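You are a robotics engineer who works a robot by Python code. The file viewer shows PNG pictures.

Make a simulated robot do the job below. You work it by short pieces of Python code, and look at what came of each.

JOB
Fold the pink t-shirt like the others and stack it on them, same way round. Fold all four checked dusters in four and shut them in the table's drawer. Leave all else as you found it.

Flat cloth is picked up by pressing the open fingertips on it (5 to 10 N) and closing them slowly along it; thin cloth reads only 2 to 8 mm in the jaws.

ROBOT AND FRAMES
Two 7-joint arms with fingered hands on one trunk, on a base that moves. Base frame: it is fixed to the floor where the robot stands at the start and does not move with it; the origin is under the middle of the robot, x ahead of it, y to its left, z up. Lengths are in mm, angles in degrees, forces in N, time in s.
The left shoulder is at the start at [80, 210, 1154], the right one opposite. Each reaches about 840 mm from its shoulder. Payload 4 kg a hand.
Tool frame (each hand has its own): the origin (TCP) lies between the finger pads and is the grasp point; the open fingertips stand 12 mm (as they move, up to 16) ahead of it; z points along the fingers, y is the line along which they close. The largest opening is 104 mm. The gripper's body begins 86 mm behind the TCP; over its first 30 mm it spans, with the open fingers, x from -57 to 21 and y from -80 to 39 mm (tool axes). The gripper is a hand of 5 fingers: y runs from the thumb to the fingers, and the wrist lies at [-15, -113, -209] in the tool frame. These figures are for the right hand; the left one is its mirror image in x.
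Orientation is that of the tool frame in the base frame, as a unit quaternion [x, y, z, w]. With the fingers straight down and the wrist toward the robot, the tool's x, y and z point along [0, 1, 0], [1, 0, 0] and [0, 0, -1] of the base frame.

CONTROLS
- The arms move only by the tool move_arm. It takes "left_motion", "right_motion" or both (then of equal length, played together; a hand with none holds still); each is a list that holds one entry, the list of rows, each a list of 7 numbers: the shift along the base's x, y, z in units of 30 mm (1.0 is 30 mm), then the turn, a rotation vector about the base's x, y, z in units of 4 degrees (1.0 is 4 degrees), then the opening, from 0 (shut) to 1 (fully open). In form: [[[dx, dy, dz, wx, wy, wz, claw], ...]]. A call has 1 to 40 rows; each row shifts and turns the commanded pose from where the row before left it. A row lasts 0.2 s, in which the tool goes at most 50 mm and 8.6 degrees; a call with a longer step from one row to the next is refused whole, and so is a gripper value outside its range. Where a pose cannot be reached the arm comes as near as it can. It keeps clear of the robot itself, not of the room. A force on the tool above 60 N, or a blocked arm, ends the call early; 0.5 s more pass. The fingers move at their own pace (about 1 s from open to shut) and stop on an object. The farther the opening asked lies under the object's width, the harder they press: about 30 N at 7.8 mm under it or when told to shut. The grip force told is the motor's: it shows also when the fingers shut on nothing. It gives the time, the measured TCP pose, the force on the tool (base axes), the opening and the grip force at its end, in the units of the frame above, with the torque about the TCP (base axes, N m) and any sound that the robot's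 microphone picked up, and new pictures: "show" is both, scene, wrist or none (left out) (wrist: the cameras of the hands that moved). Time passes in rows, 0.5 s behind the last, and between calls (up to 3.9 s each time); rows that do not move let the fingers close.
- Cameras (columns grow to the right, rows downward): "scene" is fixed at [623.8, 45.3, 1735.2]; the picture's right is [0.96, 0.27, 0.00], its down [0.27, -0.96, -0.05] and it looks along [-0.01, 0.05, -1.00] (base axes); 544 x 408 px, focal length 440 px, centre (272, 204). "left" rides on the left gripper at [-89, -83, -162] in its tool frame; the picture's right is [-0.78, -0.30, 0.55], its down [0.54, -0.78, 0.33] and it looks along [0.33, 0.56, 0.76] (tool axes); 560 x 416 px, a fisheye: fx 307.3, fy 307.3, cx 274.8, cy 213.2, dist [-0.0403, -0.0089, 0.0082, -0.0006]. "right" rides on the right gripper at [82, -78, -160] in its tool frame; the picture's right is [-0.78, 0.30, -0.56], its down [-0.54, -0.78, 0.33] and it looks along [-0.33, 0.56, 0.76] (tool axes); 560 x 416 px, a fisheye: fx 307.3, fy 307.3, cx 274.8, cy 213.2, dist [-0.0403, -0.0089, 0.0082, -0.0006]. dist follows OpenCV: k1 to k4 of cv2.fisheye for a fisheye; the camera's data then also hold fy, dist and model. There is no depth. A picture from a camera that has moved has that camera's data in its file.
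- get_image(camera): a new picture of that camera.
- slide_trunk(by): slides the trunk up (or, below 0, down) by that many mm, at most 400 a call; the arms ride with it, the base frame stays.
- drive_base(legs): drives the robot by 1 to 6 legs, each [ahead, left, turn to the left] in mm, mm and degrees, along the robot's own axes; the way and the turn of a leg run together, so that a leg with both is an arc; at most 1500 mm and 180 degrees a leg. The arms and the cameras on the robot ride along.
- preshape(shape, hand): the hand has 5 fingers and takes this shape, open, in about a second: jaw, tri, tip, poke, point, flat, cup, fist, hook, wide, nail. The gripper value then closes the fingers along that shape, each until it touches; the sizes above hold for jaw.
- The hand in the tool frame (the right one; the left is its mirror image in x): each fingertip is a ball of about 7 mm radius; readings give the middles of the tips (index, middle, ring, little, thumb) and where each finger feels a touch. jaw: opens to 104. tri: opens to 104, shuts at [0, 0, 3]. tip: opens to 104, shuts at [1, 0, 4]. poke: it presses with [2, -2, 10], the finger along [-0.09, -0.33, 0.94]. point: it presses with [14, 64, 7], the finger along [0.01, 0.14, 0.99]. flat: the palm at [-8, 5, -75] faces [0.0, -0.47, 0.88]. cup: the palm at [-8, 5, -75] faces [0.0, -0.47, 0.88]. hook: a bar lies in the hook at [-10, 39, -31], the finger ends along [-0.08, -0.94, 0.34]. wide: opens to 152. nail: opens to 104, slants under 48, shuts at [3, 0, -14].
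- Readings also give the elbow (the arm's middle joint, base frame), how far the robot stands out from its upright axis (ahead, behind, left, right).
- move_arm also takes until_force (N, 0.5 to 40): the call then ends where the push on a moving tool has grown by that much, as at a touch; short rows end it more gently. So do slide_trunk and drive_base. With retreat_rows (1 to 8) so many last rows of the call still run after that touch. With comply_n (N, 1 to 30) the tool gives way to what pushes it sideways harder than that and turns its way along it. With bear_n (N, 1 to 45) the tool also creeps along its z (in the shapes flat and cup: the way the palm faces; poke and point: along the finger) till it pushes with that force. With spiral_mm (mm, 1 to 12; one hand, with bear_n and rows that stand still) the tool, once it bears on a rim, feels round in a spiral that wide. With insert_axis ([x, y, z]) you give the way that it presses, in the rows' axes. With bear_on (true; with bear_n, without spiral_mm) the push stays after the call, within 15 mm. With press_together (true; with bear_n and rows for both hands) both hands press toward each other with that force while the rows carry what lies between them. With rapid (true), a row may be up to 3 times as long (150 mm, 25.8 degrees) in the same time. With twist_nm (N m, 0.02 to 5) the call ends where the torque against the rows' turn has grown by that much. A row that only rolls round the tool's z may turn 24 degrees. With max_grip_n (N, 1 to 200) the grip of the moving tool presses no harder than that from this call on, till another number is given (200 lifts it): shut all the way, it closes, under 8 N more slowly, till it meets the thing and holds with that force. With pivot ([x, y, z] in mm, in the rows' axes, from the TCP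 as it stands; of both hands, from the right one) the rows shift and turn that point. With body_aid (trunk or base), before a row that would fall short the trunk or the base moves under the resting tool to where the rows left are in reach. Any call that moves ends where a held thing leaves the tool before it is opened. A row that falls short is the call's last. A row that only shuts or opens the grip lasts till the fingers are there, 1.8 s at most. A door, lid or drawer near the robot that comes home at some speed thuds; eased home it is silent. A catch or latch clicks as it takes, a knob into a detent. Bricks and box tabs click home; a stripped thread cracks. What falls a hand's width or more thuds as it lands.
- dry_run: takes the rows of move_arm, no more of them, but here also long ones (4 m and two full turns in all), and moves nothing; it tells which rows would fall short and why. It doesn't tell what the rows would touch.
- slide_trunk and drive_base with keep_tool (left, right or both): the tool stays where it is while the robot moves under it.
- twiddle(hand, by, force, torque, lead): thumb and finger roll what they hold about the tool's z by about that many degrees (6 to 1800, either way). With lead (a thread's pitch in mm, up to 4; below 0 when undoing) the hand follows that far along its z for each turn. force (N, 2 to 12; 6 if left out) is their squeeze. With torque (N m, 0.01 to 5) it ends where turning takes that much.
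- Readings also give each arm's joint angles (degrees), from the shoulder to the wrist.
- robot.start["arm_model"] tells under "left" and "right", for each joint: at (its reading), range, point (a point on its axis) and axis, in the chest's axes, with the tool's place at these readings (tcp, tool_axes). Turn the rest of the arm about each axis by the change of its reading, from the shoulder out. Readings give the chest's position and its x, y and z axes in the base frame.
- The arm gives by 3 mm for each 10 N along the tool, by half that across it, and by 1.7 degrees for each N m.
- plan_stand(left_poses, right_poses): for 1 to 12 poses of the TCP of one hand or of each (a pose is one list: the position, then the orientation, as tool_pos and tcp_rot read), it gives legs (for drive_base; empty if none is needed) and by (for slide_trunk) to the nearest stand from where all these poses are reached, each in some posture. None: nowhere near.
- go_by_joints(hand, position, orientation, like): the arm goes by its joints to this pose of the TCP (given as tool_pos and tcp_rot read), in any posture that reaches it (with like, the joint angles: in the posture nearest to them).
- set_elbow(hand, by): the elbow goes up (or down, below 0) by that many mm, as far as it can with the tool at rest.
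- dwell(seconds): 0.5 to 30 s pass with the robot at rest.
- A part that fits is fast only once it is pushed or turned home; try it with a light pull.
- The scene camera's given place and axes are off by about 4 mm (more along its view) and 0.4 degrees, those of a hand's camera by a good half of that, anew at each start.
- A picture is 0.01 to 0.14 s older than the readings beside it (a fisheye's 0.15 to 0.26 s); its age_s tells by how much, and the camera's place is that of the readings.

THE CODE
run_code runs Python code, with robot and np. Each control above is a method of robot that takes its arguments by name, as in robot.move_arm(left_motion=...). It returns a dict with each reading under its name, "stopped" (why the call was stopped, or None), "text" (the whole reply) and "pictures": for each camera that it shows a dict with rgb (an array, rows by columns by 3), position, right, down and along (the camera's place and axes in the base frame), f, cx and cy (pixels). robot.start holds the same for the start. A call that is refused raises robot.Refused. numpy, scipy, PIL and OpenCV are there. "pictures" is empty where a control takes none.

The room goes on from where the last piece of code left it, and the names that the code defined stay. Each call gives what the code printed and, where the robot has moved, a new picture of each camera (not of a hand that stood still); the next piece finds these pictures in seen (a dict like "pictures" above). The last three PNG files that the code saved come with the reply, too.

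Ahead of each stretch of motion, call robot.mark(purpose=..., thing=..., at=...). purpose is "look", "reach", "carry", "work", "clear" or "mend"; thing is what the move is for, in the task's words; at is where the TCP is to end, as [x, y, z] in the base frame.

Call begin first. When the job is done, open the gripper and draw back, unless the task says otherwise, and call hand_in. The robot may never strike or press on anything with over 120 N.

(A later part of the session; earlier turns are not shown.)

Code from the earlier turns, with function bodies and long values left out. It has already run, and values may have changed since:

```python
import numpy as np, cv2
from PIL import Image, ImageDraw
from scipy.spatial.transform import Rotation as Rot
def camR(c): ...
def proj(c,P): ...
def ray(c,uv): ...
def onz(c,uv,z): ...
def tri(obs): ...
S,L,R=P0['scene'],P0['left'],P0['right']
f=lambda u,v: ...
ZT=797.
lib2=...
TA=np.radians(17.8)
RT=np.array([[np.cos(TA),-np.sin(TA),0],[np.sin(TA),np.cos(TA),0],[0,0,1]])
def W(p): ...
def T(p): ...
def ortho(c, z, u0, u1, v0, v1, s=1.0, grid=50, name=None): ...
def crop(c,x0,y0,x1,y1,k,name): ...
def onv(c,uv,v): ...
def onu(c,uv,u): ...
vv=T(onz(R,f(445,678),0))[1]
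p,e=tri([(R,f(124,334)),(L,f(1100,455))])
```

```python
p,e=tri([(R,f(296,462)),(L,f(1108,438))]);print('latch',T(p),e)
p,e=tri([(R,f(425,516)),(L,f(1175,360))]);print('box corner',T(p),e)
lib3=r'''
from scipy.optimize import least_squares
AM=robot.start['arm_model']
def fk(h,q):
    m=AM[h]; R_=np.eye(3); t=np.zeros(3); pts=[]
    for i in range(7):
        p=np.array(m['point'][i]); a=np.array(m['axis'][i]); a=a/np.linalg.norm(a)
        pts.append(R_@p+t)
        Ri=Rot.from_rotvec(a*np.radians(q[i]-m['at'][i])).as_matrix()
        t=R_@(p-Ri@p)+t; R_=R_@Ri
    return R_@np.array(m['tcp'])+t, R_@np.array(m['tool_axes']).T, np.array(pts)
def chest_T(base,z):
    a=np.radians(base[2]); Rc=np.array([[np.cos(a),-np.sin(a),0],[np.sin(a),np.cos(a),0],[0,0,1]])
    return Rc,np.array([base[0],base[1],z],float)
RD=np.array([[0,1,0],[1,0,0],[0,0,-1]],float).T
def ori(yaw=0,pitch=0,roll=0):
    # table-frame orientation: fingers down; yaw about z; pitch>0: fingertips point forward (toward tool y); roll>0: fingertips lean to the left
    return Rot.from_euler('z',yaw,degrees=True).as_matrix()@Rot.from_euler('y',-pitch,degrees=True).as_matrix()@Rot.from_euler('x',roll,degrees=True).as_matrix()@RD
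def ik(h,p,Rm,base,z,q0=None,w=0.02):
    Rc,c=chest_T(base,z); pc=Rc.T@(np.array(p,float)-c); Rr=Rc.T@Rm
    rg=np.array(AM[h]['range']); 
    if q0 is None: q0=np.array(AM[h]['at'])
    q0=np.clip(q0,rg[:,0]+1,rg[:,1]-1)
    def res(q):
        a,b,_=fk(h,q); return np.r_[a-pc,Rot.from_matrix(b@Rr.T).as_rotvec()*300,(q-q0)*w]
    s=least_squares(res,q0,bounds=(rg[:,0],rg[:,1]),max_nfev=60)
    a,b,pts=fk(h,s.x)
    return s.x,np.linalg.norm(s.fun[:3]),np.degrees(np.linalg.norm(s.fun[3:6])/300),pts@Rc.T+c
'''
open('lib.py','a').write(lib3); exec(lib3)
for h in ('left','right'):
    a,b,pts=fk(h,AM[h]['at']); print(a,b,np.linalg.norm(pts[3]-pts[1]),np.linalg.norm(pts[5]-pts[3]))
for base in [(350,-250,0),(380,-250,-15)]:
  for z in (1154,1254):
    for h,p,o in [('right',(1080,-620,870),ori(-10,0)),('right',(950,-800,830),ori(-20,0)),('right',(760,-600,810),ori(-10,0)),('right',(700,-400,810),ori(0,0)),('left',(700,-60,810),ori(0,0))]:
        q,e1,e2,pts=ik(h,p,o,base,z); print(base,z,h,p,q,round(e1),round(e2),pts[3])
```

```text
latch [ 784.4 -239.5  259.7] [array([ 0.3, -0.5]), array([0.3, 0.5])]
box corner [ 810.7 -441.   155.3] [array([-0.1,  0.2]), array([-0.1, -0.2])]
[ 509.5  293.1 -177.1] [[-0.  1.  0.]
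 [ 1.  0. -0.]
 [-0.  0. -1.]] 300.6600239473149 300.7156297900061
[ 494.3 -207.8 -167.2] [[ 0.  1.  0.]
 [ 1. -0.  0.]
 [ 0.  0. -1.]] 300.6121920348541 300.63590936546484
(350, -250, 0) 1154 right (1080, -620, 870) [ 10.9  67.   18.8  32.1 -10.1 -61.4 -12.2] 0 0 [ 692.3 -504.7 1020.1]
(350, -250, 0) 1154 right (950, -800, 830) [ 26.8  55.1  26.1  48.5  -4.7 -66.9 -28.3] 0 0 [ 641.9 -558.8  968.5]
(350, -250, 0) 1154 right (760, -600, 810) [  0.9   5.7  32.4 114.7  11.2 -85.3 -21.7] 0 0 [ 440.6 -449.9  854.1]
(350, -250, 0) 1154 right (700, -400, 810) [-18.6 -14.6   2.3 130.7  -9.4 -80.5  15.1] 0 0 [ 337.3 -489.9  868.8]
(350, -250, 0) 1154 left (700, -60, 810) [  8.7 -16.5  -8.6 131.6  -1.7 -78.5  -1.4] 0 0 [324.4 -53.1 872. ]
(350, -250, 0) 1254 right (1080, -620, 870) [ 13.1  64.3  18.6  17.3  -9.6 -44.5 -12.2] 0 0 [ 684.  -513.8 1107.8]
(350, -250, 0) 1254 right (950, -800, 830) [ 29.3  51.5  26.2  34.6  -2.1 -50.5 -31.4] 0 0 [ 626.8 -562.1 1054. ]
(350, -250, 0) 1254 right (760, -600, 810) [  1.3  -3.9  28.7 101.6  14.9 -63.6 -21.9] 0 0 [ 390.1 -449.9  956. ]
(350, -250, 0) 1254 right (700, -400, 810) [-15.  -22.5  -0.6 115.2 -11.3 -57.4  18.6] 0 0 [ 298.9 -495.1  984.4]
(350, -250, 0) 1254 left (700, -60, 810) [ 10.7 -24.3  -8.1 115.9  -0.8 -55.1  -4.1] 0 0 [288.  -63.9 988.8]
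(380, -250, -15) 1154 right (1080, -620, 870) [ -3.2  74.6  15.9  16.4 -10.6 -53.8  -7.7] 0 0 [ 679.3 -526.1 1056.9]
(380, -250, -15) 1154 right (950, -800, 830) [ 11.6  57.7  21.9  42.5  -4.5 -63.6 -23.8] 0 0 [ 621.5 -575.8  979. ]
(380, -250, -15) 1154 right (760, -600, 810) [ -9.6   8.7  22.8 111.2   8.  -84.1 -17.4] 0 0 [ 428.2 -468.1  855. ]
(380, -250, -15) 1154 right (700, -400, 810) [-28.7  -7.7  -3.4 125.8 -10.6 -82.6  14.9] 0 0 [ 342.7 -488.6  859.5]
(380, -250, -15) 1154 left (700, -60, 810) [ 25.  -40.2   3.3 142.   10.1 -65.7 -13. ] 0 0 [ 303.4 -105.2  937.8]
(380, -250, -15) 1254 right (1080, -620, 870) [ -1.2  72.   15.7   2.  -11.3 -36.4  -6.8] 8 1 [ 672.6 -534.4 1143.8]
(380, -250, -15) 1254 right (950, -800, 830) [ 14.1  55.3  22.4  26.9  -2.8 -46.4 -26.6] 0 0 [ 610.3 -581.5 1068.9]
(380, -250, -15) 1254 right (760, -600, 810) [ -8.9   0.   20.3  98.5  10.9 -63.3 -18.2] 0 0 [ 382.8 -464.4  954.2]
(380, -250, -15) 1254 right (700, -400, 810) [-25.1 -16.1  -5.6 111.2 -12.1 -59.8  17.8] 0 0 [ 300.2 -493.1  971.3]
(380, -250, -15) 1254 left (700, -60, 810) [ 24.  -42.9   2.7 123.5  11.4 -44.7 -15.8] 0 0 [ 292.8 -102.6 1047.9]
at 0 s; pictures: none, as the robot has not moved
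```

```python
lib4=r'''
def segd(a0,a1,b0,b1):
    ts=np.linspace(0,1,12)[:,None]; A=a0+(a1-a0)*ts; B=b0+(b1-b0)*ts
    return np.min(np.linalg.norm(A[:,None]-B[None],axis=2))
def caps(h,p,Rm,pts):
    sx=1 if h=='right' else -1; p=np.array(p,float)
    t=lambda x,y,z:p+Rm@np.array([sx*x,y,z])
    return {'up':(pts[1],pts[3],62),'fore':(pts[3],pts[5],52),'wrist':(pts[5],t(-15,-50,-120),48),'hand':(t(-15,-50,-120),t(-15,10,-60),45),'fing':(t(-15,10,-60),t(-8,0,0),28),'cam':(t(82,-78,-160),t(20,-95,-170),25)}
def clear(cl,cr):
    best=(1e9,None)
    for a,(a0,a1,ra) in cl.items():
        for b,(b0,b1,rb) in cr.items():
            d=segd(a0,a1,b0,b1)-ra-rb
            if d<best[0]: best=(d,(a,b))
    return round(best[0]),best[1]
def both(base,z,pl,ol,pr,orr,ql=None,qr=None,pr_=True):
    ql,e1,e2,ptl=ik('left',pl,ol,base,z,ql); qr,e3,e4,ptr=ik('right',pr,orr,base,z,qr)
    c=clear(caps('left',pl,ol,ptl),caps('right',pr,orr,ptr))
    if pr_: print(' L',np.round(ql).astype(int),round(e1),'R',np.round(qr).astype(int),round(e3),'clear',c,'elb z',round(ptl[3][2]),round(ptr[3][2]))
    return ql,qr
'''
open('lib.py','a').write(lib4); exec(lib4)
sa=np.radians(3.25)
def SH(s,w,z=0): return np.array([693.5+s*np.cos(sa)-w*np.sin(sa),-232.5+s*np.sin(sa)+w*np.cos(sa),ZT+12+z])
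for base in [(400,-235,-18),(400,-235,-30),(400,-235,-40)]:
  for yl,yr in [(-75,45),(-75,-45),(-75,-85),(-60,0)]:
    print(base,yl,yr)
    ql=qr=None
    for a in (0,90,180):
        c,s_=np.cos(np.radians(a)),np.sin(np.radians(a))
        ql,qr=both(base,1230,SH(360,-100-150*c,110*s_),ori(yl),SH(25,-100-60*c,50*s_),ori(yr),ql,qr)
```

```text
(400, -235, -18) -75 45
 L [-12  69  11   2  24 -46 -64] 20 R [-21  -3   7 106  28 -78 -49] 0 clear (174, ('cam', 'hand')) elb z 1103 932
 L [ -2  56  11  47  23 -85 -61] 0 R [-27   0   1 113  21 -83 -33] 0 clear (123, ('up', 'hand')) elb z 1046 930
 L [ 13  45  14  44  26 -83 -83] 0 R [-34  -1  -6 104  15 -69 -24] 0 clear (130, ('up', 'hand')) elb z 1006 931
(400, -235, -18) -75 -45
 L [-12  69  11   2  24 -46 -64] 20 R [-39   0 -10 103 -36 -92  71] 0 clear (75, ('up', 'cam')) elb z 1103 930
 L [ -2  56  11  47  23 -85 -61] 0 R [ -47   10  -14  103  -36 -108   75] 0 clear (-2, ('up', 'cam')) elb z 1046 932
 L [ 13  45  14  44  26 -83 -83] 0 R [ -53   14  -17   89  -34 -105   89] 0 clear (-1, ('up', 'cam')) elb z 1006 935
(400, -235, -18) -75 -85
 L [-12  69  11   2  24 -46 -64] 20 R [ -53   15    5   88  -38 -115  103] 0 clear (23, ('up', 'fore')) elb z 1103 935
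 L [ -2  56  11  47  23 -85 -61] 0 R [ -89   29   45   86  -60 -115   95] 0 clear (-21, ('up', 'fore')) elb z 1046 962
 L [ 13  45  14  44  26 -83 -83] 0 R [ -92   33   45   71  -58 -110  109] 0 clear (-30, ('up', 'fore')) elb z 1006 972
(400, -235, -18) -60 0
 L [-14  68   7   2  20 -39 -45] 6 R [-27 -11  -5 112 -10 -65  15] 0 clear (119, ('up', 'cam')) elb z 1101 940
 L [ -3  50   8  57  20 -80 -44] 0 R [-34  -3 -13 116 -18 -80  26] 0 clear (54, ('up', 'cam')) elb z 1024 932
 L [ 12  39  13  55  26 -77 -68] 0 R [-40  -1 -19 104 -24 -75  41] 0 clear (38, ('up', 'cam')) elb z 984 931
(400, -235, -30) -75 45
 L [  1  59   6  19  28 -56 -61] 0 R [-28   6   3  98  28 -79 -50] 0 clear (157, ('up', 'hand')) elb z 1059 930
 L [ 14  47   7  62  28 -91 -59] 0 R [-35   9  -2 104  22 -83 -35] 0 clear (99, ('up', 'hand')) elb z 1013 931
 L [ 30  38  11  56  30 -89 -83] 0 R [-42   7  -7  96  17 -70 -27] 0 clear (103, ('up', 'hand')) elb z 982 930
(400, -235, -30) -75 -45
 L [  1  59   6  19  28 -56 -61] 0 R [-46   7 -11  96 -33 -90  68] 0 clear (37, ('up', 'cam')) elb z 1059 930
 L [ 14  47   7  62  28 -91 -59] 0 R [ -54   16  -14   96  -34 -104   72] 0 clear (-11, ('up', 'cam')) elb z 1013 937
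 L [ 30  38  11  56  30 -89 -83] 0 R [ -61   20  -16   82  -32 -100   85] 0 clear (-22, ('up', 'cam')) elb z 982 941
(400, -235, -30) -75 -85
 L [  1  59   6  19  28 -56 -61] 0 R [ -57   22    0   79  -36 -112  102] 0 clear (0, ('up', 'fore')) elb z 1059 944
 L [ 14  47   7  62  28 -91 -59] 0 R [ -83   32   27   77  -53 -115   96] 0 clear (-30, ('up', 'fore')) elb z 1013 966
 L [ 30  38  11  56  30 -89 -83] 0 R [ -87   36   28   62  -50 -110  110] 0 clear (-49, ('up', 'fore')) elb z 982 977
(400, -235, -30) -60 0
 L [  0  52  -1  33  22 -53 -38] 0 R [-35  -2  -7 105  -7 -67  12] 0 clear (80, ('up', 'cam')) elb z 1029 931
 L [ 14  42   2  70  24 -85 -42] 0 R [-42   5 -13 109 -14 -80  23] 0 clear (50, ('up', 'cam')) elb z 996 930
 L [ 30  32   8  65  30 -82 -68] 0 R [-48   6 -18  97 -20 -73  37] 0 clear (25, ('up', 'cam')) elb z 965 930
(400, -235, -40) -75 45
 L [ 13  48   3  39  28 -64 -58] 0 R [-35  13   1  90  28 -79 -51] 0 clear (123, ('up', 'hand')) elb z 1015 933
 L [ 27  42   6  70  30 -96 -60] 0 R [-42  16  -3  97  24 -83 -37] 0 clear (80, ('up', 'hand')) elb z 995 936
 L [ 44  34  10  61  31 -93 -85] 0 R [-48  13  -7  89  20 -70 -30] 0 clear (81, ('up', 'hand')) elb z 971 934
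(400, -235, -40) -75 -45
 L [ 13  48   3  39  28 -64 -58] 0 R [-52  13 -11  89 -31 -88  66] 0 clear (2, ('up', 'cam')) elb z 1015 934
 L [ 27  42   6  70  30 -96 -60] 0 R [ -60   21  -14   90  -32 -101   70] 0 clear (-24, ('up', 'cam')) elb z 995 944
 L [ 44  34  10  61  31 -93 -85] 0 R [-68  24 -16  77 -31 -97  83] 0 clear (-40, ('up', 'cam')) elb z 971 948
(400, -235, -40) -75 -85
 L [ 13  48   3  39  28 -64 -58] 0 R [ -63   27   -1   71  -36 -108  100] 0 clear (-22, ('up', 'fore')) elb z 1015 955
 L [ 27  42   6  70  30 -96 -60] 0 R [ -78   35   11   70  -44 -115   99] 0 clear (-45, ('up', 'fore')) elb z 995 973
 L [ 44  34  10  61  31 -93 -85] 0 R [ -84   39   12   54  -41 -109  112] 0 clear (-67, ('up', 'fore')) elb z 971 984
(400, -235, -40) -60 0
 L [ 12  42   0  48  22 -60 -37] 0 R [-40   5  -8  98  -5 -67   9] 0 clear (61, ('up', 'cam')) elb z 996 930
 L [ 27  38   4  78  25 -90 -44] 0 R [-48  11 -13 102 -10 -78  20] 0 clear (33, ('up', 'cam')) elb z 981 932
 L [ 43  28  10  70  30 -86 -71] 0 R [-55  11 -17  92 -16 -71  33] 0 clear (7, ('up', 'cam')) elb z 957 932
at 0 s; pictures: none, as the robot has not moved
```

```python
lib5=r'''
ST={}
def upd(r):
    for k_,v in r.items():
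        if k_ not in ('pictures','text'): ST[k_]=v
    return r
def baseT():
    x,y,h=ST['robot x, y, heading']; p=T([x,y,0]); return np.array([p[0],p[1],h-17.8])
def leg_to(u,v,hd):
    b=baseT(); th=np.radians(hd-b[2]); a=np.radians(b[2])+th/2
    d=np.array([u-b[0],v-b[1]]); Rm=np.array([[np.cos(a),np.sin(a)],[-np.sin(a),np.cos(a)]])
    s=1 if abs(th)<1e-6 else (th/2)/np.sin(th/2)
    l=Rm@d*s; return [float(l[0]),float(l[1]),float(np.degrees(th))]
def pose(h):
    return T(ST[h+'_tool_pos']), RT.T@Rot.from_quat(ST[h+'_tcp_rot']).as_matrix()
def ypr(Rm):
    e=Rot.from_matrix(Rm@RD.T).as_euler('ZYX',degrees=True); return np.array([e[0],-e[1],e[2]])
def status(hs=('left','right')):
    print('t',ST['t'],'stopped',ST.get('stopped'),'base',baseT(),'chest z',ST['chest position'][2])
    for h in hs:
        p,Rm=pose(h); print(' ',h,p,'ypr',ypr(Rm),'w',ST[h+'_width'],'g',ST[h+'_grip_force'],'F',T(ST[h+'_ft_force']),'q',np.round(ST[h+'_joint angles']).astype(int),'elb',T(ST[h+'_elbow']))
def mark(purpose,thing,at): robot.mark(purpose=purpose,thing=thing,at=[float(x) for x in W(at)])
def big(c,name,k=2.5): 
    im=Image.fromarray(c['rgb']); im.resize((int(im.width*k),int(im.height*k)),Image.BICUBIC).save(name)
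def pic(cam):
    return robot.get_image(camera=cam)['pictures'][cam]
'''
open('lib.py','a').write(lib5); exec(lib5)
upd(robot.start)
mark('reach','blue checked duster',(760,-640,1055))
r=upd(robot.slide_trunk(by=70))
l=leg_to(410,-235,-26); print(l)
r=upd(robot.drive_base(legs=[l])); print(r['text'])
status()
```

```text
[467.0119291996973, -68.09408654623283, -8.399999999999999]
t: 4.7
left_tool_pos: [999.0, 130.3, 1044.5]
left_tcp_rot: [0.75, 0.662, -0.004, 0.0]
left_ft_force: [0.2, -0.6, 0.5]
left_wrist_torque: [0.35, -0.1, 0.03]
left_width: 103.7
left_grip_force: 0.1
left_shape: jaw
left_fingertips: [[-5.9, 58.2, 3.3], [11.2, 59.0, 3.6], [27.7, 59.5, -0.3], [43.7, 56.7, -19.2], [0.3, -59.0, 1.6]]
left_joint angles: [17.2, 42.9, 0.2, 104.6, 11.1, -111.7, -9.7]
left_elbow: [745.0, 134.0, 991.1]
right_tool_pos: [921.5, -364.8, 1055.6]
right_tcp_rot: [0.75, 0.661, -0.001, 0.0]
right_ft_force: [0.2, -1.6, -0.5]
right_wrist_torque: [0.45, 0.14, 0.15]
right_width: 103.6
right_grip_force: 0.1
right_shape: jaw
right_fingertips: [[5.5, 57.4, 2.3], [-11.7, 58.9, 3.8], [-28.6, 58.4, -0.4], [-42.6, 57.0, -19.4], [0.4, -59.5, 2.6]]
right_joint angles: [-12.0, 43.6, 17.2, 111.2, -10.0, -115.6, -12.1]
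right_elbow: [698.0, -294.0, 994.0]
trunk travel left (down, up): [-600.0, 240.0]
robot x, y, heading: [453.5, -96.4, -7.2]
stands out: [590.0, 270.0, 360.0, 290.0]
chest position: [455.1, -97.0, 1224.5]
chest axes: [[0.9922, -0.1249, -0.0016], [0.1249, 0.9922, -0.0005], [0.0017, 0.0003, 1.0]]
t 4.7 stopped None base [ 402.3 -230.4  -25. ] chest z 1224.5
  left [ 991.  -181.3 1044.5] ypr [-24.9  -0.3  -0.3] w 103.7 g 0.1 F [ 0.  -0.6  0.5] q [  17   43    0  105   11 -112  -10] elb [ 750.3 -100.2  991.1]
  right [ 765.9 -629.  1055.6] ypr [-25.   -0.1  -0.1] w 103.6 g 0.1 F [-0.3 -1.6 -0.5] q [ -12   44   17  111  -10 -116  -12] elb [ 574.7 -493.3  994. ]
at 5 s; pictures: scene, right, left
```

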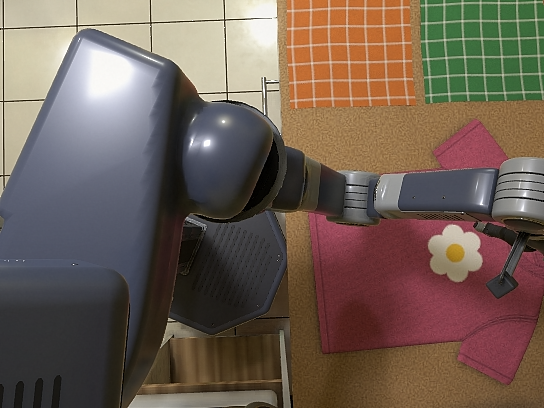

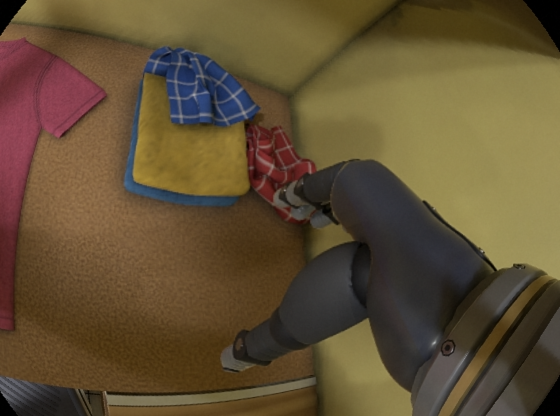

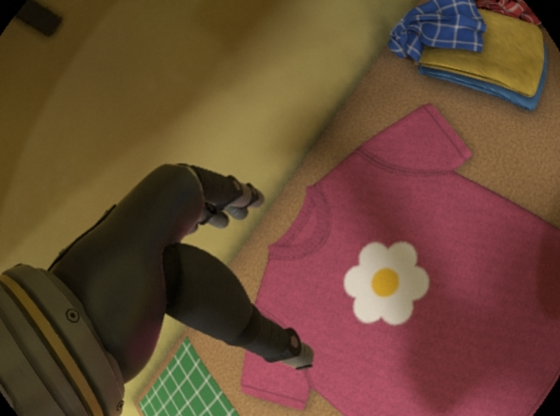

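```python
P1=dict(seen); R1,L1=P1['right'],P1['left']
crop(R1,105,30,335,240,5.5,'c1.png');
crop(L1,375,0,560,125,7,'c2.png');
ortho(R1,ZT+40,850,1300,-950,-450,2.2,name='o_r.png');
print(onu(L1,(20,10),1237),onu(L1,(52,28),1237))
print(T(onz(R1,(292,95),ZT)),T(onz(R1,(313,260),ZT)),T(onz(R1,(100,28),ZT)))
```

```text
[1237.  -232.9 1290.7] [1237.  -234.9 1241.2]
[1252.1 -891.1  797. ] [ 849.5 -898.1  797. ] [1267.9 -409.3  797. ]
at 5 s; pictures: c1.png, c2.png, o_r.png
```

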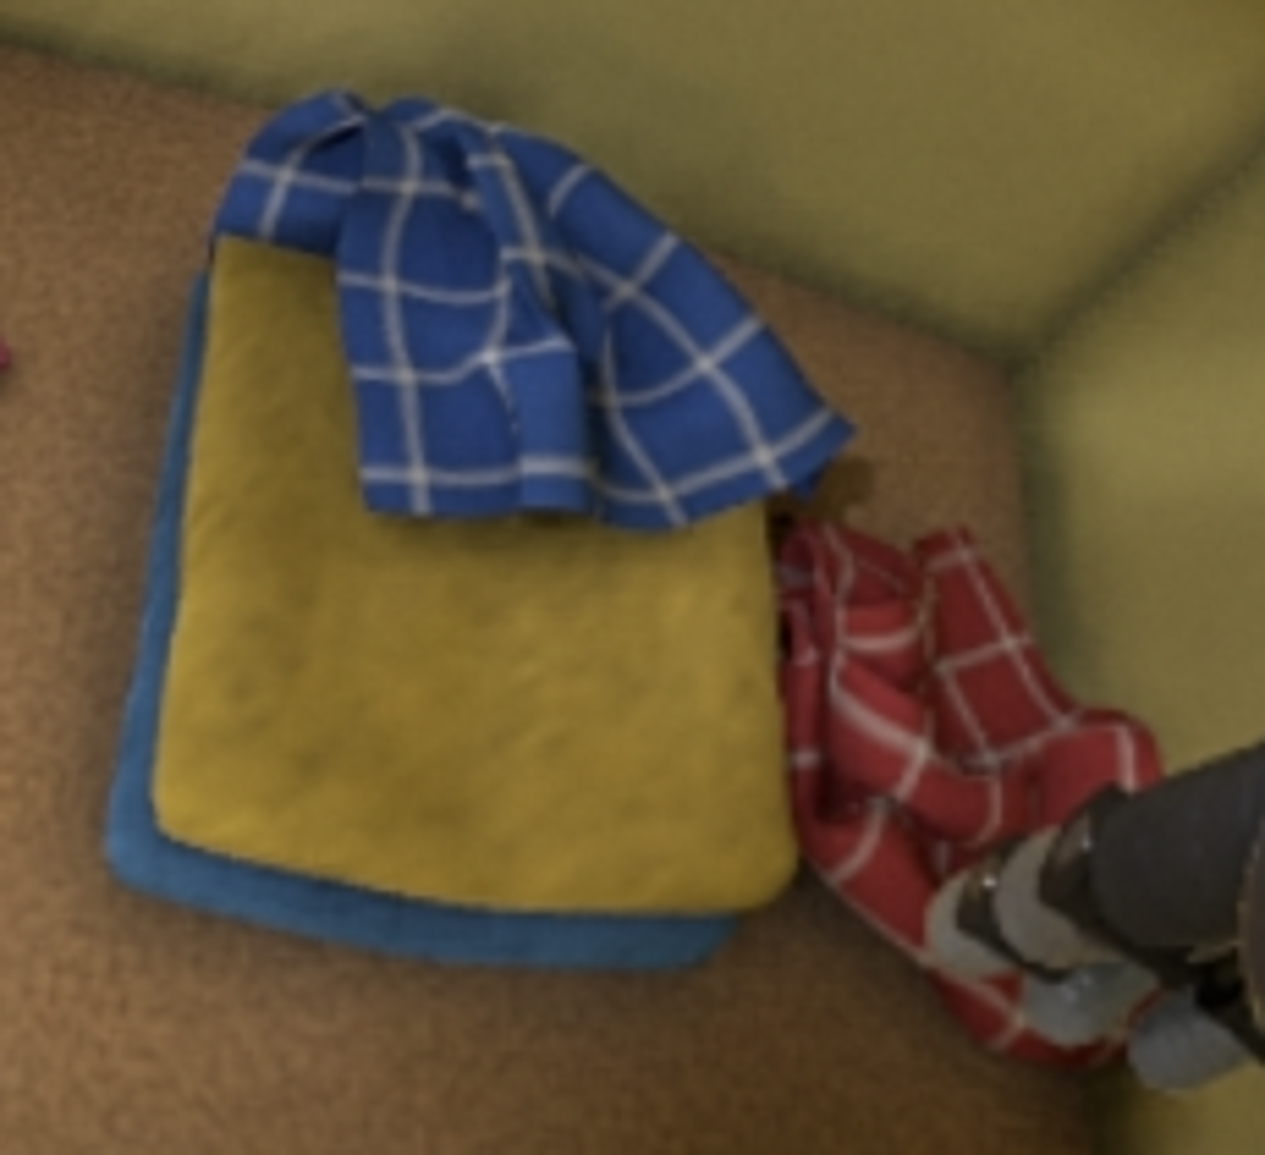

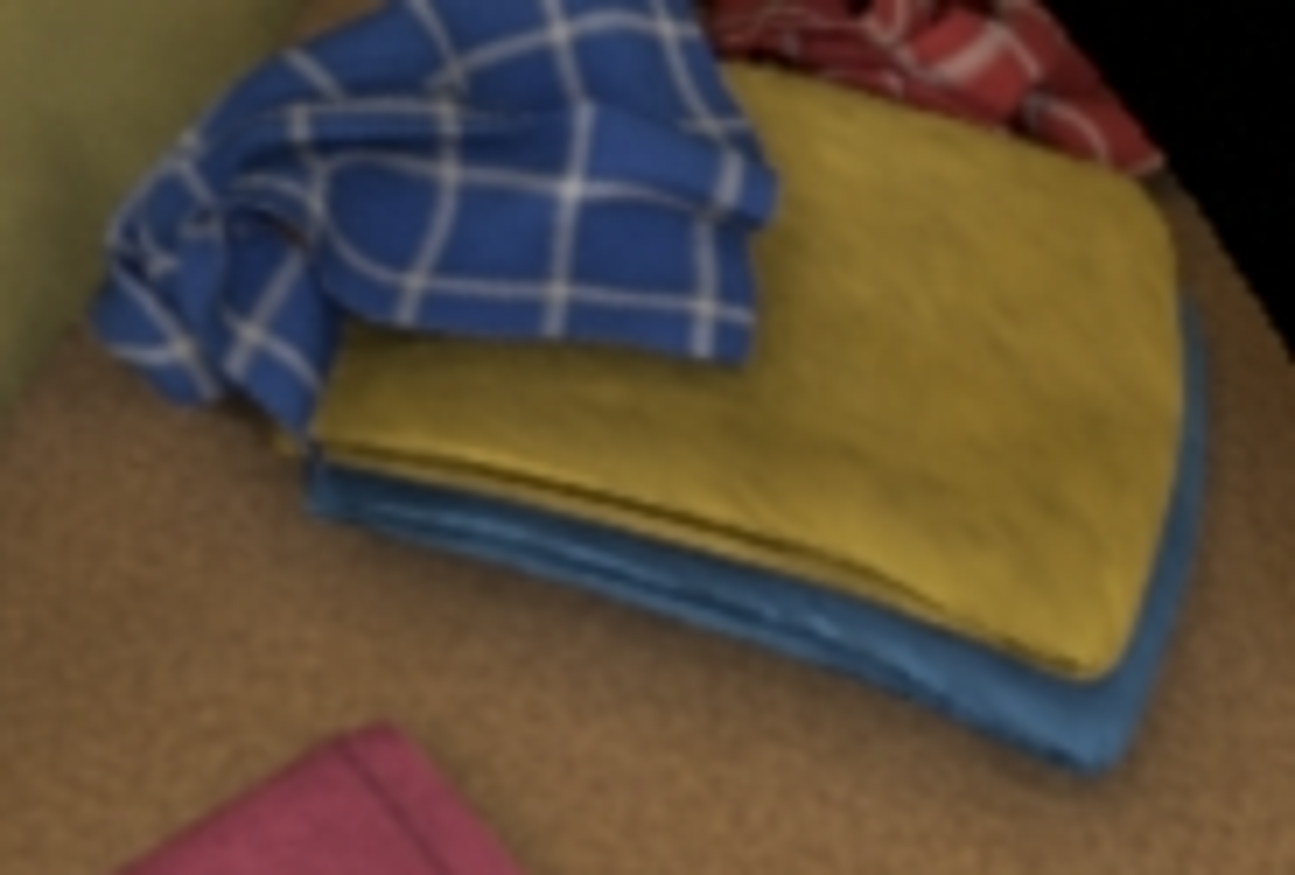

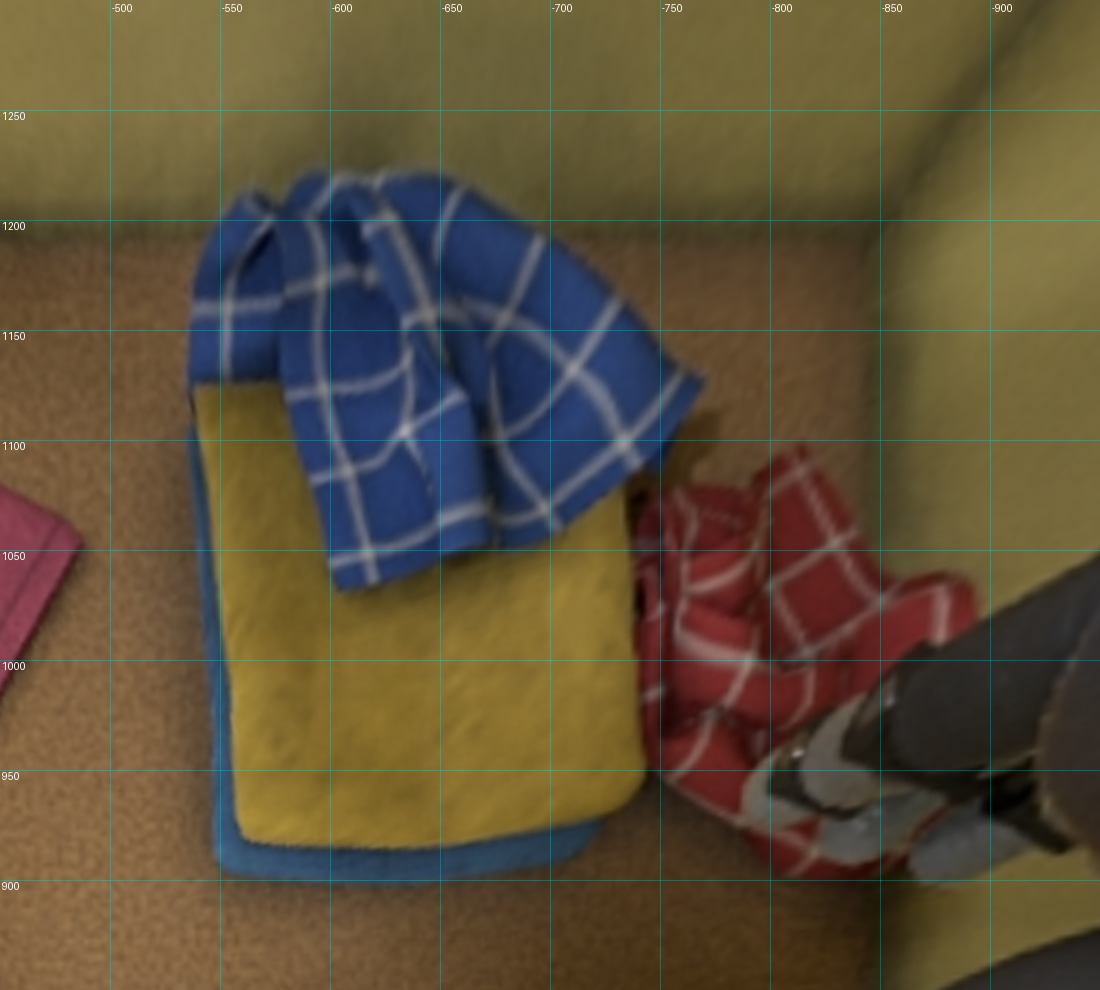

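```python
S1=P1['scene']
r1=lambda x,y:(105+x/5.5,30+y/5.5)
l1=lambda x,y:(375+x/7,y/7)
def TT(obs):
    p,e=tri(obs); return T(p),e
print('sleeve tip',TT([(R1,(106.5,95)),(L1,l1(383,720))]),T(onz(S,f(1272,962),800)))
print('sleeve in',TT([(R1,(58,138)),(L1,(472,156))]),T(onz(S,f(1144,900),800)))
print('blue corner near',TT([(R1,r1(368,513)),(L1,l1(748,365))]))
print('blue cross',TT([(R1,r1(420,474)),(L1,l1(705,310))]))
print('blue cross2',TT([(R1,r1(405,376)),(L1,l1(562,298))]))
print('blue cross3',TT([(R1,r1(393,287)),(L1,l1(418,290))]))
print('blue cross4',TT([(R1,r1(490,358)),(L1,l1(570,190))]))
print('blue ridge',TT([(R1,r1(575,343)),(L1,l1(585,105))]))
print('blue ridge end',TT([(R1,r1(525,505)),(L1,l1(765,222))]))
print('blue cross5',TT([(R1,r1(707,365)),(L1,l1(560,28))]))
print('yellow far left',TT([(R1,r1(215,238)),(L1,l1(308,435))]))
print('yellow near left',TT([(R1,r1(160,830)),(L1,l1(1105,672))]))
print('yellow near right',TT([(R1,r1(785,895)),(L1,l1(1160,205))]))
print('blueshirt near left',TT([(R1,r1(112,875)),(L1,l1(1105,770))]))
print('blueshirt far left',TT([(R1,r1(197,272)),(L1,l1(308,505))]))
ortho(L1,800,650,1300,-800,100,1.4,name='o_l.png');
ortho(R1,800,600,1300,-950,-150,1.4,name='o_r.png');
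```

```text
sleeve tip (array([1080.5, -485.7,  807.5]), [array([ 0.3, -0.4]), array([0.3, 0.5])]) [1088.8 -493.4  800. ]
sleeve in (array([ 978.2, -429. ,  808.2]), [array([-0.1,  0.2]), array([-0.1, -0.2])]) [ 985.2 -438.6  800. ]
blue corner near (array([1022.7, -602.9,  846.3]), [array([ 0.2, -0.3]), array([0.2, 0.3])])
blue cross (array([1038.1, -615.3,  849.3]), [array([-0. ,  0.1]), array([-0. , -0.1])])
blue cross2 (array([1074.8, -606.2,  847.3]), [array([-0.2,  0.2]), array([-0.1, -0.2])])
blue cross3 (array([1112.9, -597.6,  844.5]), [array([-0.2,  0.2]), array([-0.2, -0.2])])
blue cross4 (array([1075.4, -627.1,  866. ]), [array([ 0.3, -0.4]), array([0.3, 0.4])])
blue ridge (array([1075.4, -647.1,  881.1]), [array([-0.,  0.]), array([-0., -0.])])
blue ridge end (array([1028.7, -644.6,  859.9]), [array([ 0., -0.]), array([0., 0.])])
blue cross5 (array([1100.4, -697.6,  867.5]), [array([ 0.4, -0.5]), array([0.4, 0.5])])
yellow far left (array([1118.7, -538.3,  840.7]), [array([ 0.3, -0.4]), array([0.3, 0.4])])
yellow near left (array([ 919.4, -561.8,  836.1]), [array([ 0.1, -0.2]), array([0.1, 0.2])])
yellow near right (array([ 934.9, -737.9,  840.4]), [array([-0.,  0.]), array([-0., -0.])])
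blueshirt near left (array([ 914.8, -552.9,  814.9]), [array([ 0.1, -0.2]), array([0.1, 0.1])])
blueshirt far left (array([1125. , -536.7,  816.2]), [array([-0.1,  0.2]), array([-0.1, -0.2])])
at 5 s; pictures: o_l.png, o_r.png
```

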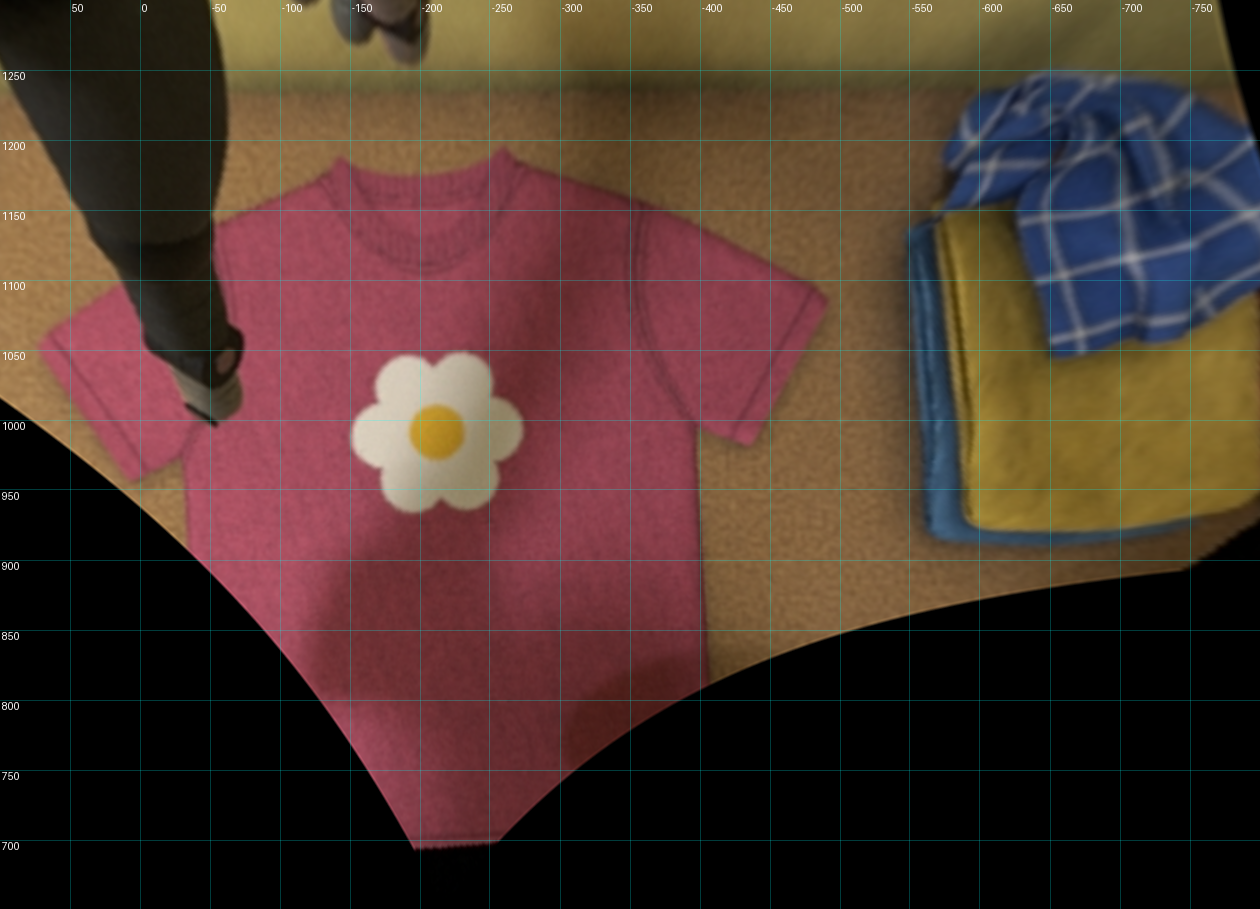

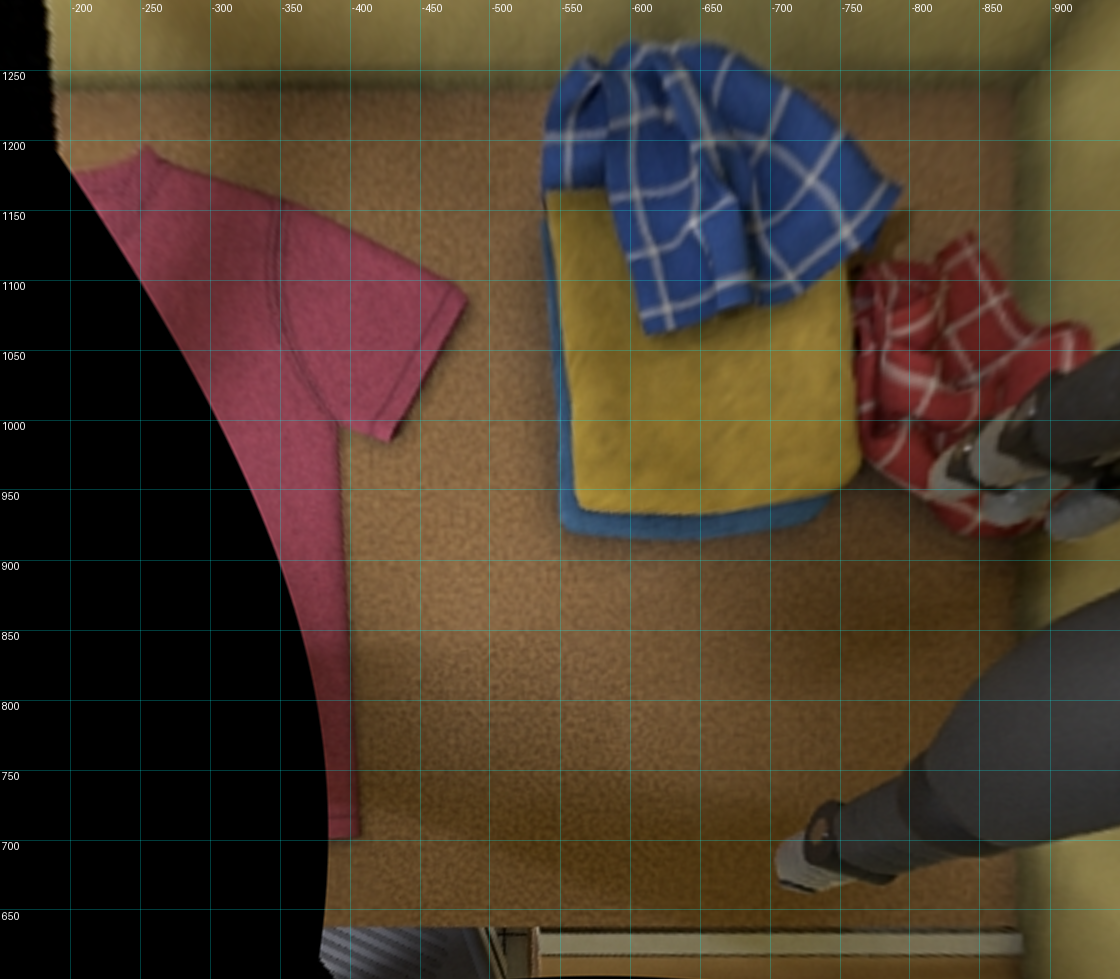

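```python
lib6=r'''
from scipy.interpolate import PchipInterpolator
from scipy.spatial.transform import Slerp
OPEN={'left':104.,'right':104.}
def dense(wps,speed,rs,ease=True):
    # wps: dict hand-> list of (p,R,open) incl. start; returns dict hand->list of poses per row
    hs=list(wps); n=len(wps[hs[0]])
    seg=np.zeros(n-1)
    for h in hs:
        for i in range(n-1):
            a,b=wps[h][i],wps[h][i+1]
            d=np.linalg.norm(np.array(b[0],float)-np.array(a[0],float))/speed[i]
            an=np.degrees(Rot.from_matrix(b[1]@a[1].T).magnitude())/rs
            seg[i]=max(seg[i],d,an,1e-3)
    t=np.r_[0,np.cumsum(seg)]; tot=t[-1]
    N=max(1,int(np.ceil(tot+(1.0 if ease and tot>2 else 0))))
    while True:
        w=np.ones(N)
        if ease and N>3: w[0]=0.55; w[-1]=0.45
        ts=np.cumsum(w)/w.sum()*tot; ts[-1]=tot
        out={}; ok=True
        for h in hs:
            P=PchipInterpolator(t,np.array([x[0] for x in wps[h]],float))(ts)
            Rr=Slerp(t,Rot.from_matrix(np.array([x[1] for x in wps[h]])))(np.clip(ts,0,tot))
            O=[wps[h][min(n-1,int(np.searchsorted(t,x-1e-6)))][2] for x in ts]
            out[h]=[(P[i],Rr[i].as_matrix(),O[i]) for i in range(N)]
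            pp=np.vstack([wps[h][0][0],P])
            if np.max(np.linalg.norm(np.diff(pp,axis=0),axis=1))>49: ok=False
            RR=[wps[h][0][1]]+[x[1] for x in out[h]]
            if max(np.degrees(Rot.from_matrix(RR[i+1]@RR[i].T).magnitude()) for i in range(N))>8.4: ok=False
        if ok: return out
        N+=1
def torows(start,poses):
    rows=[]; p,Rm=start
    for q,Q,o in poses:
        d=W(np.array(q,float)-p)/30; w=W(np.degrees(Rot.from_matrix(Q@Rm.T).as_rotvec()))/4
        rows.append([float(x) for x in np.r_[d,w,np.clip(o/104.,0,1)]]); p,Rm=np.array(q,float),Q
    return rows
def plan(left=None,right=None,speed=40,rs=7.5,ease=True,start=None):
    wps={}
    for h,w in (('left',left),('right',right)):
        if w is None: continue
        p,Rm=pose(h) if start is None else start[h]; L_=[(p,Rm,OPEN[h])]
        for x in w:
            L_.append((np.array(x[0],float) if x[0] is not None else L_[-1][0], x[1] if len(x)>1 and x[1] is not None else L_[-1][1], x[2] if len(x)>2 and x[2] is not None else L_[-1][2]))
        wps[h]=L_
    n=len(next(iter(wps.values())))-1
    sp=[speed]*n if np.isscalar(speed) else speed
    d=dense(wps,sp,rs,ease)
    return {h:torows(wps[h][0][:2],d[h]) for h in d},d
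def check(d,base=None,z=None,every=2,verbose=False):
    base=baseT() if base is None else base; z=ST['chest position'][2] if z is None else z
    q={h:np.array(ST[h+'_joint angles'],float) for h in ('left','right')}
    N=len(next(iter(d.values()))); worst=(1e9,None,0); err={h:0 for h in d}; ez={h:1e9 for h in d}; umax={h:0 for h in d}; zmax={h:0 for h in d}; vmin={h:1e9 for h in d}
    for i in sorted(set(list(range(0,N,every))+[N-1])):
        cp={}
        for h in ('left','right'):
            if h in d: p,Rm=d[h][i][:2]
            else: p,Rm=pose(h)
            q[h],e1,e2,pts=ik(h,p,Rm,base,z,q[h]); cp[h]=caps(h,p,Rm,pts)
            if h in d:
                err[h]=max(err[h],e1); ez[h]=min(ez[h],pts[3][2])
                umax[h]=max(umax[h],max(max(a[0],b[0])+r_ for a,b,r_ in cp[h].values()))
                vmin[h]=min(vmin[h],min(min(a[1],b[1])-r_ for a,b,r_ in cp[h].values()))
                zmax[h]=max(zmax[h],pts[5][2]+60)
        c=clear(cp['left'],cp['right'])
        if verbose: print(i,np.round(q['left']).astype(int),np.round(q['right']).astype(int),c)
        if c[0]<worst[0]: worst=(c[0],c[1],i)
    print('rows',N,'clear',worst,{h:dict(err=round(err[h]),elbz=round(ez[h]),umax=round(umax[h]),vmin=round(vmin[h]),wristtop=round(zmax[h]),q=[int(x) for x in np.round(q[h])]) for h in d})
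def dry(left=None,right=None,**k):
    rows,d=plan(left,right,**k); check(d)
    r=robot.dry_run(**{h+'_motion':[rows[h][:40]] for h in rows}); print(r['text'][:900])
def run_rows(rows,**kw):
    N=len(next(iter(rows.values()))); r=None
    for i in range(0,N,40):
        r=upd(robot.move_arm(**{h+'_motion':[rows[h][i:i+40]] for h in rows},**kw))
        for h in rows: OPEN[h]=rows[h][min(N,i+40)-1][6]*104
        extra=[l for l in r['text'].split('\n') if not l.startswith(('t:','left_','right_','trunk','robot x','stands','chest'))]
        if extra: print('  >>',' | '.join(extra))
        if r['stopped']: break
    return r
def move(left=None,right=None,speed=40,rs=7.5,ease=True,**kw):
    rows,d=plan(left,right,speed,rs,ease); return run_rows(rows,**kw)
def grip(**o):
    # o: hand->list of openings (mm) ; still rows
    kw={k_:o.pop(k_) for k_ in list(o) if k_ not in ('left','right')}
    return run_rows({h:[[0,0,0,0,0,0,float(x)/104.] for x in o[h]] for h in o},**kw)
'''
open('lib.py','a').write(lib6); exec(lib6)
o1=ori(-58,8,14)
dry(right=[((980,-630,975),o1,70),((1030,-642,915),o1,70)])
dry(right=[((980,-630,975),o1,70),((1048,-645,862),o1,70)])
```

```text
rows 9 clear (251, ('cam', 'fore'), 6) {'right': {'err': 0, 'elbz': 997, 'umax': 1052, 'vmin': -704, 'wristtop': 1321, 'q': [-19, 55, 14, 43, -35, -56, 52]}}
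every row is in reach
right fingertips at the last pose, as now bent (base frame): [[1225.0, -329.0, 921.0], [1216.0, -343.0, 917.0], [1205.0, -356.0, 916.0], [1189.0, -368.0, 931.0], [1133.0, -259.0, 905.0]]
rows 11 clear (250, ('cam', 'fore'), 6) {'right': {'err': 0, 'elbz': 997, 'umax': 1070, 'vmin': -707, 'wristtop': 1321, 'q': [-16, 59, 12, 26, -40, -46, 62]}}
every row is in reach
right fingertips at the last pose, as now bent (base frame): [[1243.0, -326.0, 868.0], [1234.0, -340.0, 864.0], [1223.0, -353.0, 863.0], [1207.0, -365.0, 878.0], [1151.0, -256.0, 852.0]]
at 5 s; pictures: scene
```

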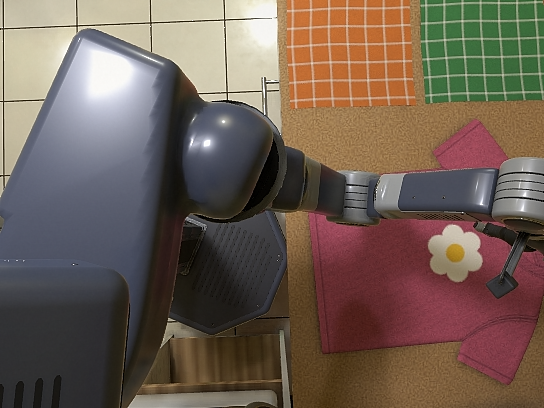

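```python
mark('reach','blue checked duster',(1048,-645,866))
move(right=[((960,-632,985),o1,70),((1036,-643,915),o1,70)])
status(['right']); print(ST['right_fingertips'])
R2=pic('right'); big(R2,'a.png')
```

```text
>> right joints allow a turn about the tool's z of: [30.0, -90.0]
t 7.5 stopped None base [ 402.4 -230.4  -25. ] chest z 1224.4
  right [1036.2 -643.2  913.9] ypr [-58.    8.1  14.1] w 72.9 g 0.1 F [-1.7  2.8 -0.6] q [-19  55  14  44 -35 -56  52] elb [ 619.7 -474.1 1038. ]
[[6.0, 42.3, 4.3], [-11.2, 42.2, 4.5], [-26.6, 43.5, -0.6], [-43.6, 44.1, -13.1], [-1.1, -42.6, 3.0]]
at 8 s; pictures: scene, right, a.png
```

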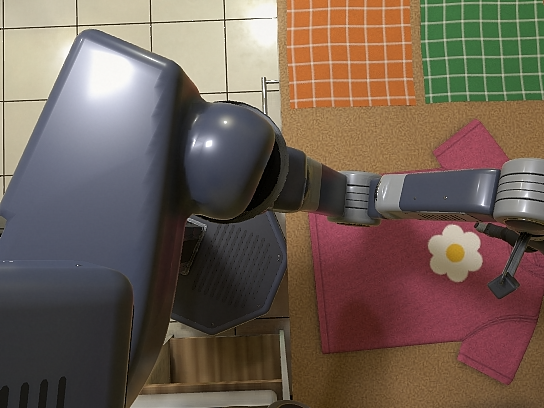

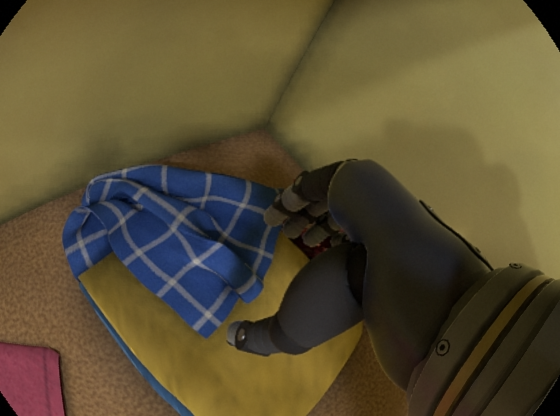

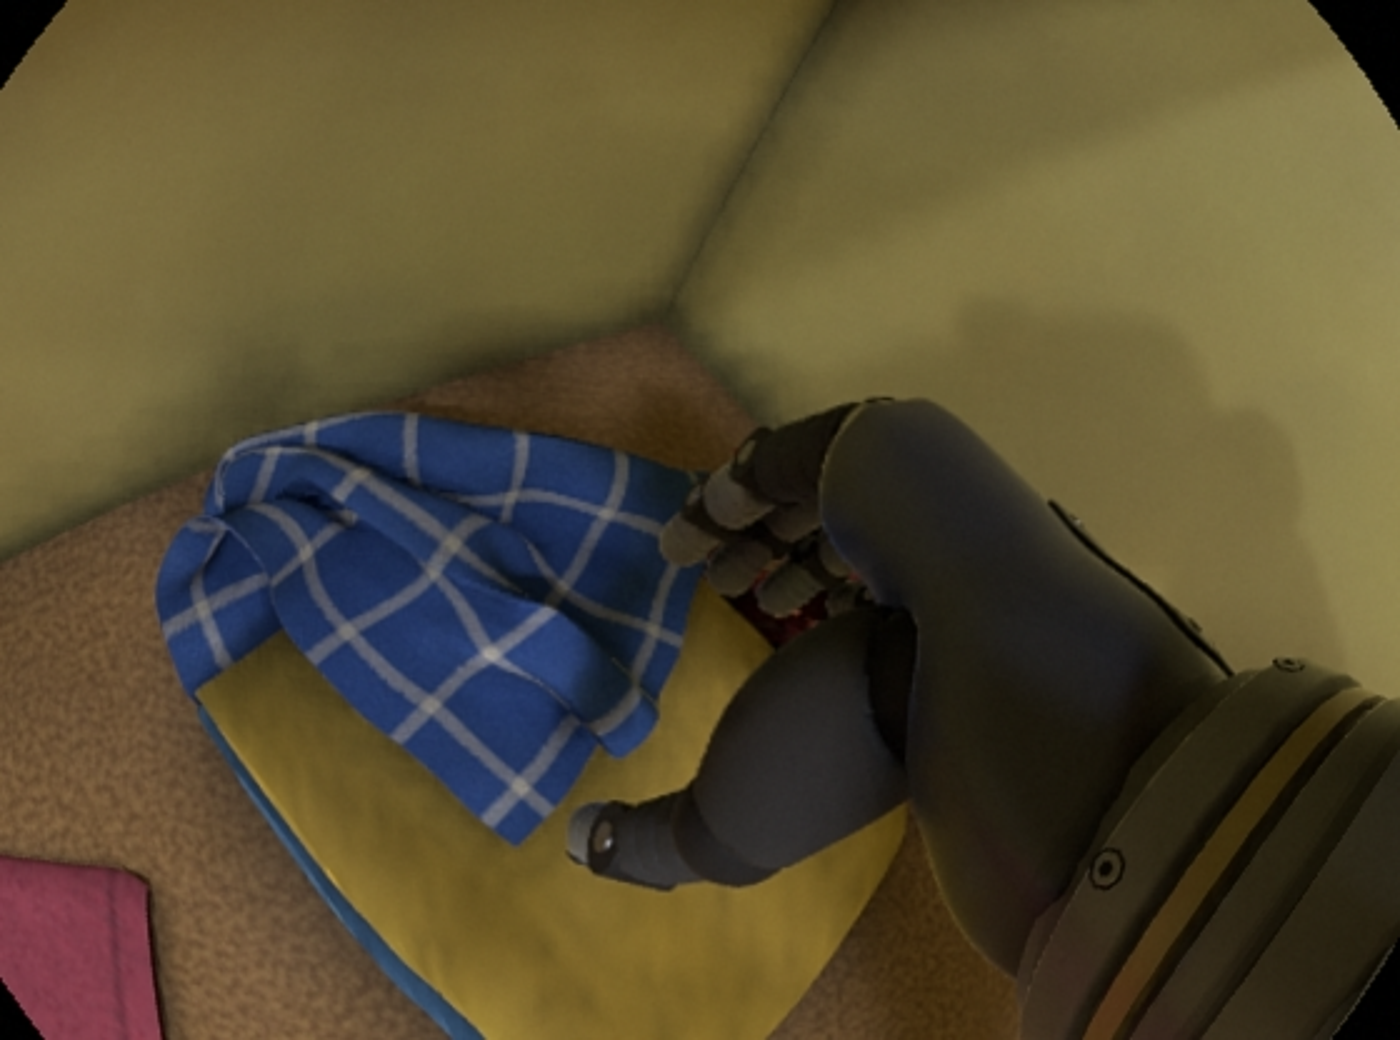

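```python
move(right=[((1058,-645,861),o1,70)],speed=20)
status(['right'])
grip(right=[55,40,25,10,0,0])
status(['right']); print(ST['right_fingertips'])
mark('carry','blue checked duster',(780,-500,830))
move(right=[((1048,-645,935),o1,0)],speed=22)
status(['right'])
big(pic('right'),'a.png',2); crop(pic('left'),375,0,560,125,6,'c2.png');
```

```text
>> right joints allow a turn about the tool's z of: [10.0, -70.0]
t 8.8 stopped None base [ 402.4 -230.4  -25. ] chest z 1224.5
  right [1058.  -645.   862.8] ypr [-57.9   7.9  14.1] w 72.9 g 0.1 F [ 0.  -1.5 -2.4] q [-17  60  12  24 -40 -45  62] elb [ 634.1 -488.2 1058. ]
  >> right joints allow a turn about the tool's z of: [10.0, -70.0]
t 12.5 stopped None base [ 402.4 -230.4  -25. ] chest z 1224.5
  right [1057.8 -645.5  861.6] ypr [-57.9   7.9  14. ] w 0.0 g 0.1 F [ 0.3 -0.2 -1.1] q [-17  60  12  24 -41 -45  63] elb [ 633.2 -487.9 1058. ]
[[5.1, 6.9, 4.8], [-10.6, 7.6, 4.9], [-26.8, 5.8, 0.5], [-43.2, 6.1, -11.9], [-0.6, -9.2, 4.0]]
  >> right joints allow a turn about the tool's z of: [30.0, -90.0]
t 14.0 stopped None base [ 402.4 -230.3  -25. ] chest z 1224.5
  right [1048.5 -644.6  935.3] ypr [-57.8   7.9  14. ] w 0.0 g 30.3 F [-0.4 -0.2  0. ] q [-19  59  14  40 -35 -57  52] elb [ 633.1 -478.4 1055. ]
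at 14 s; pictures: scene, right, a.png, c2.png
```

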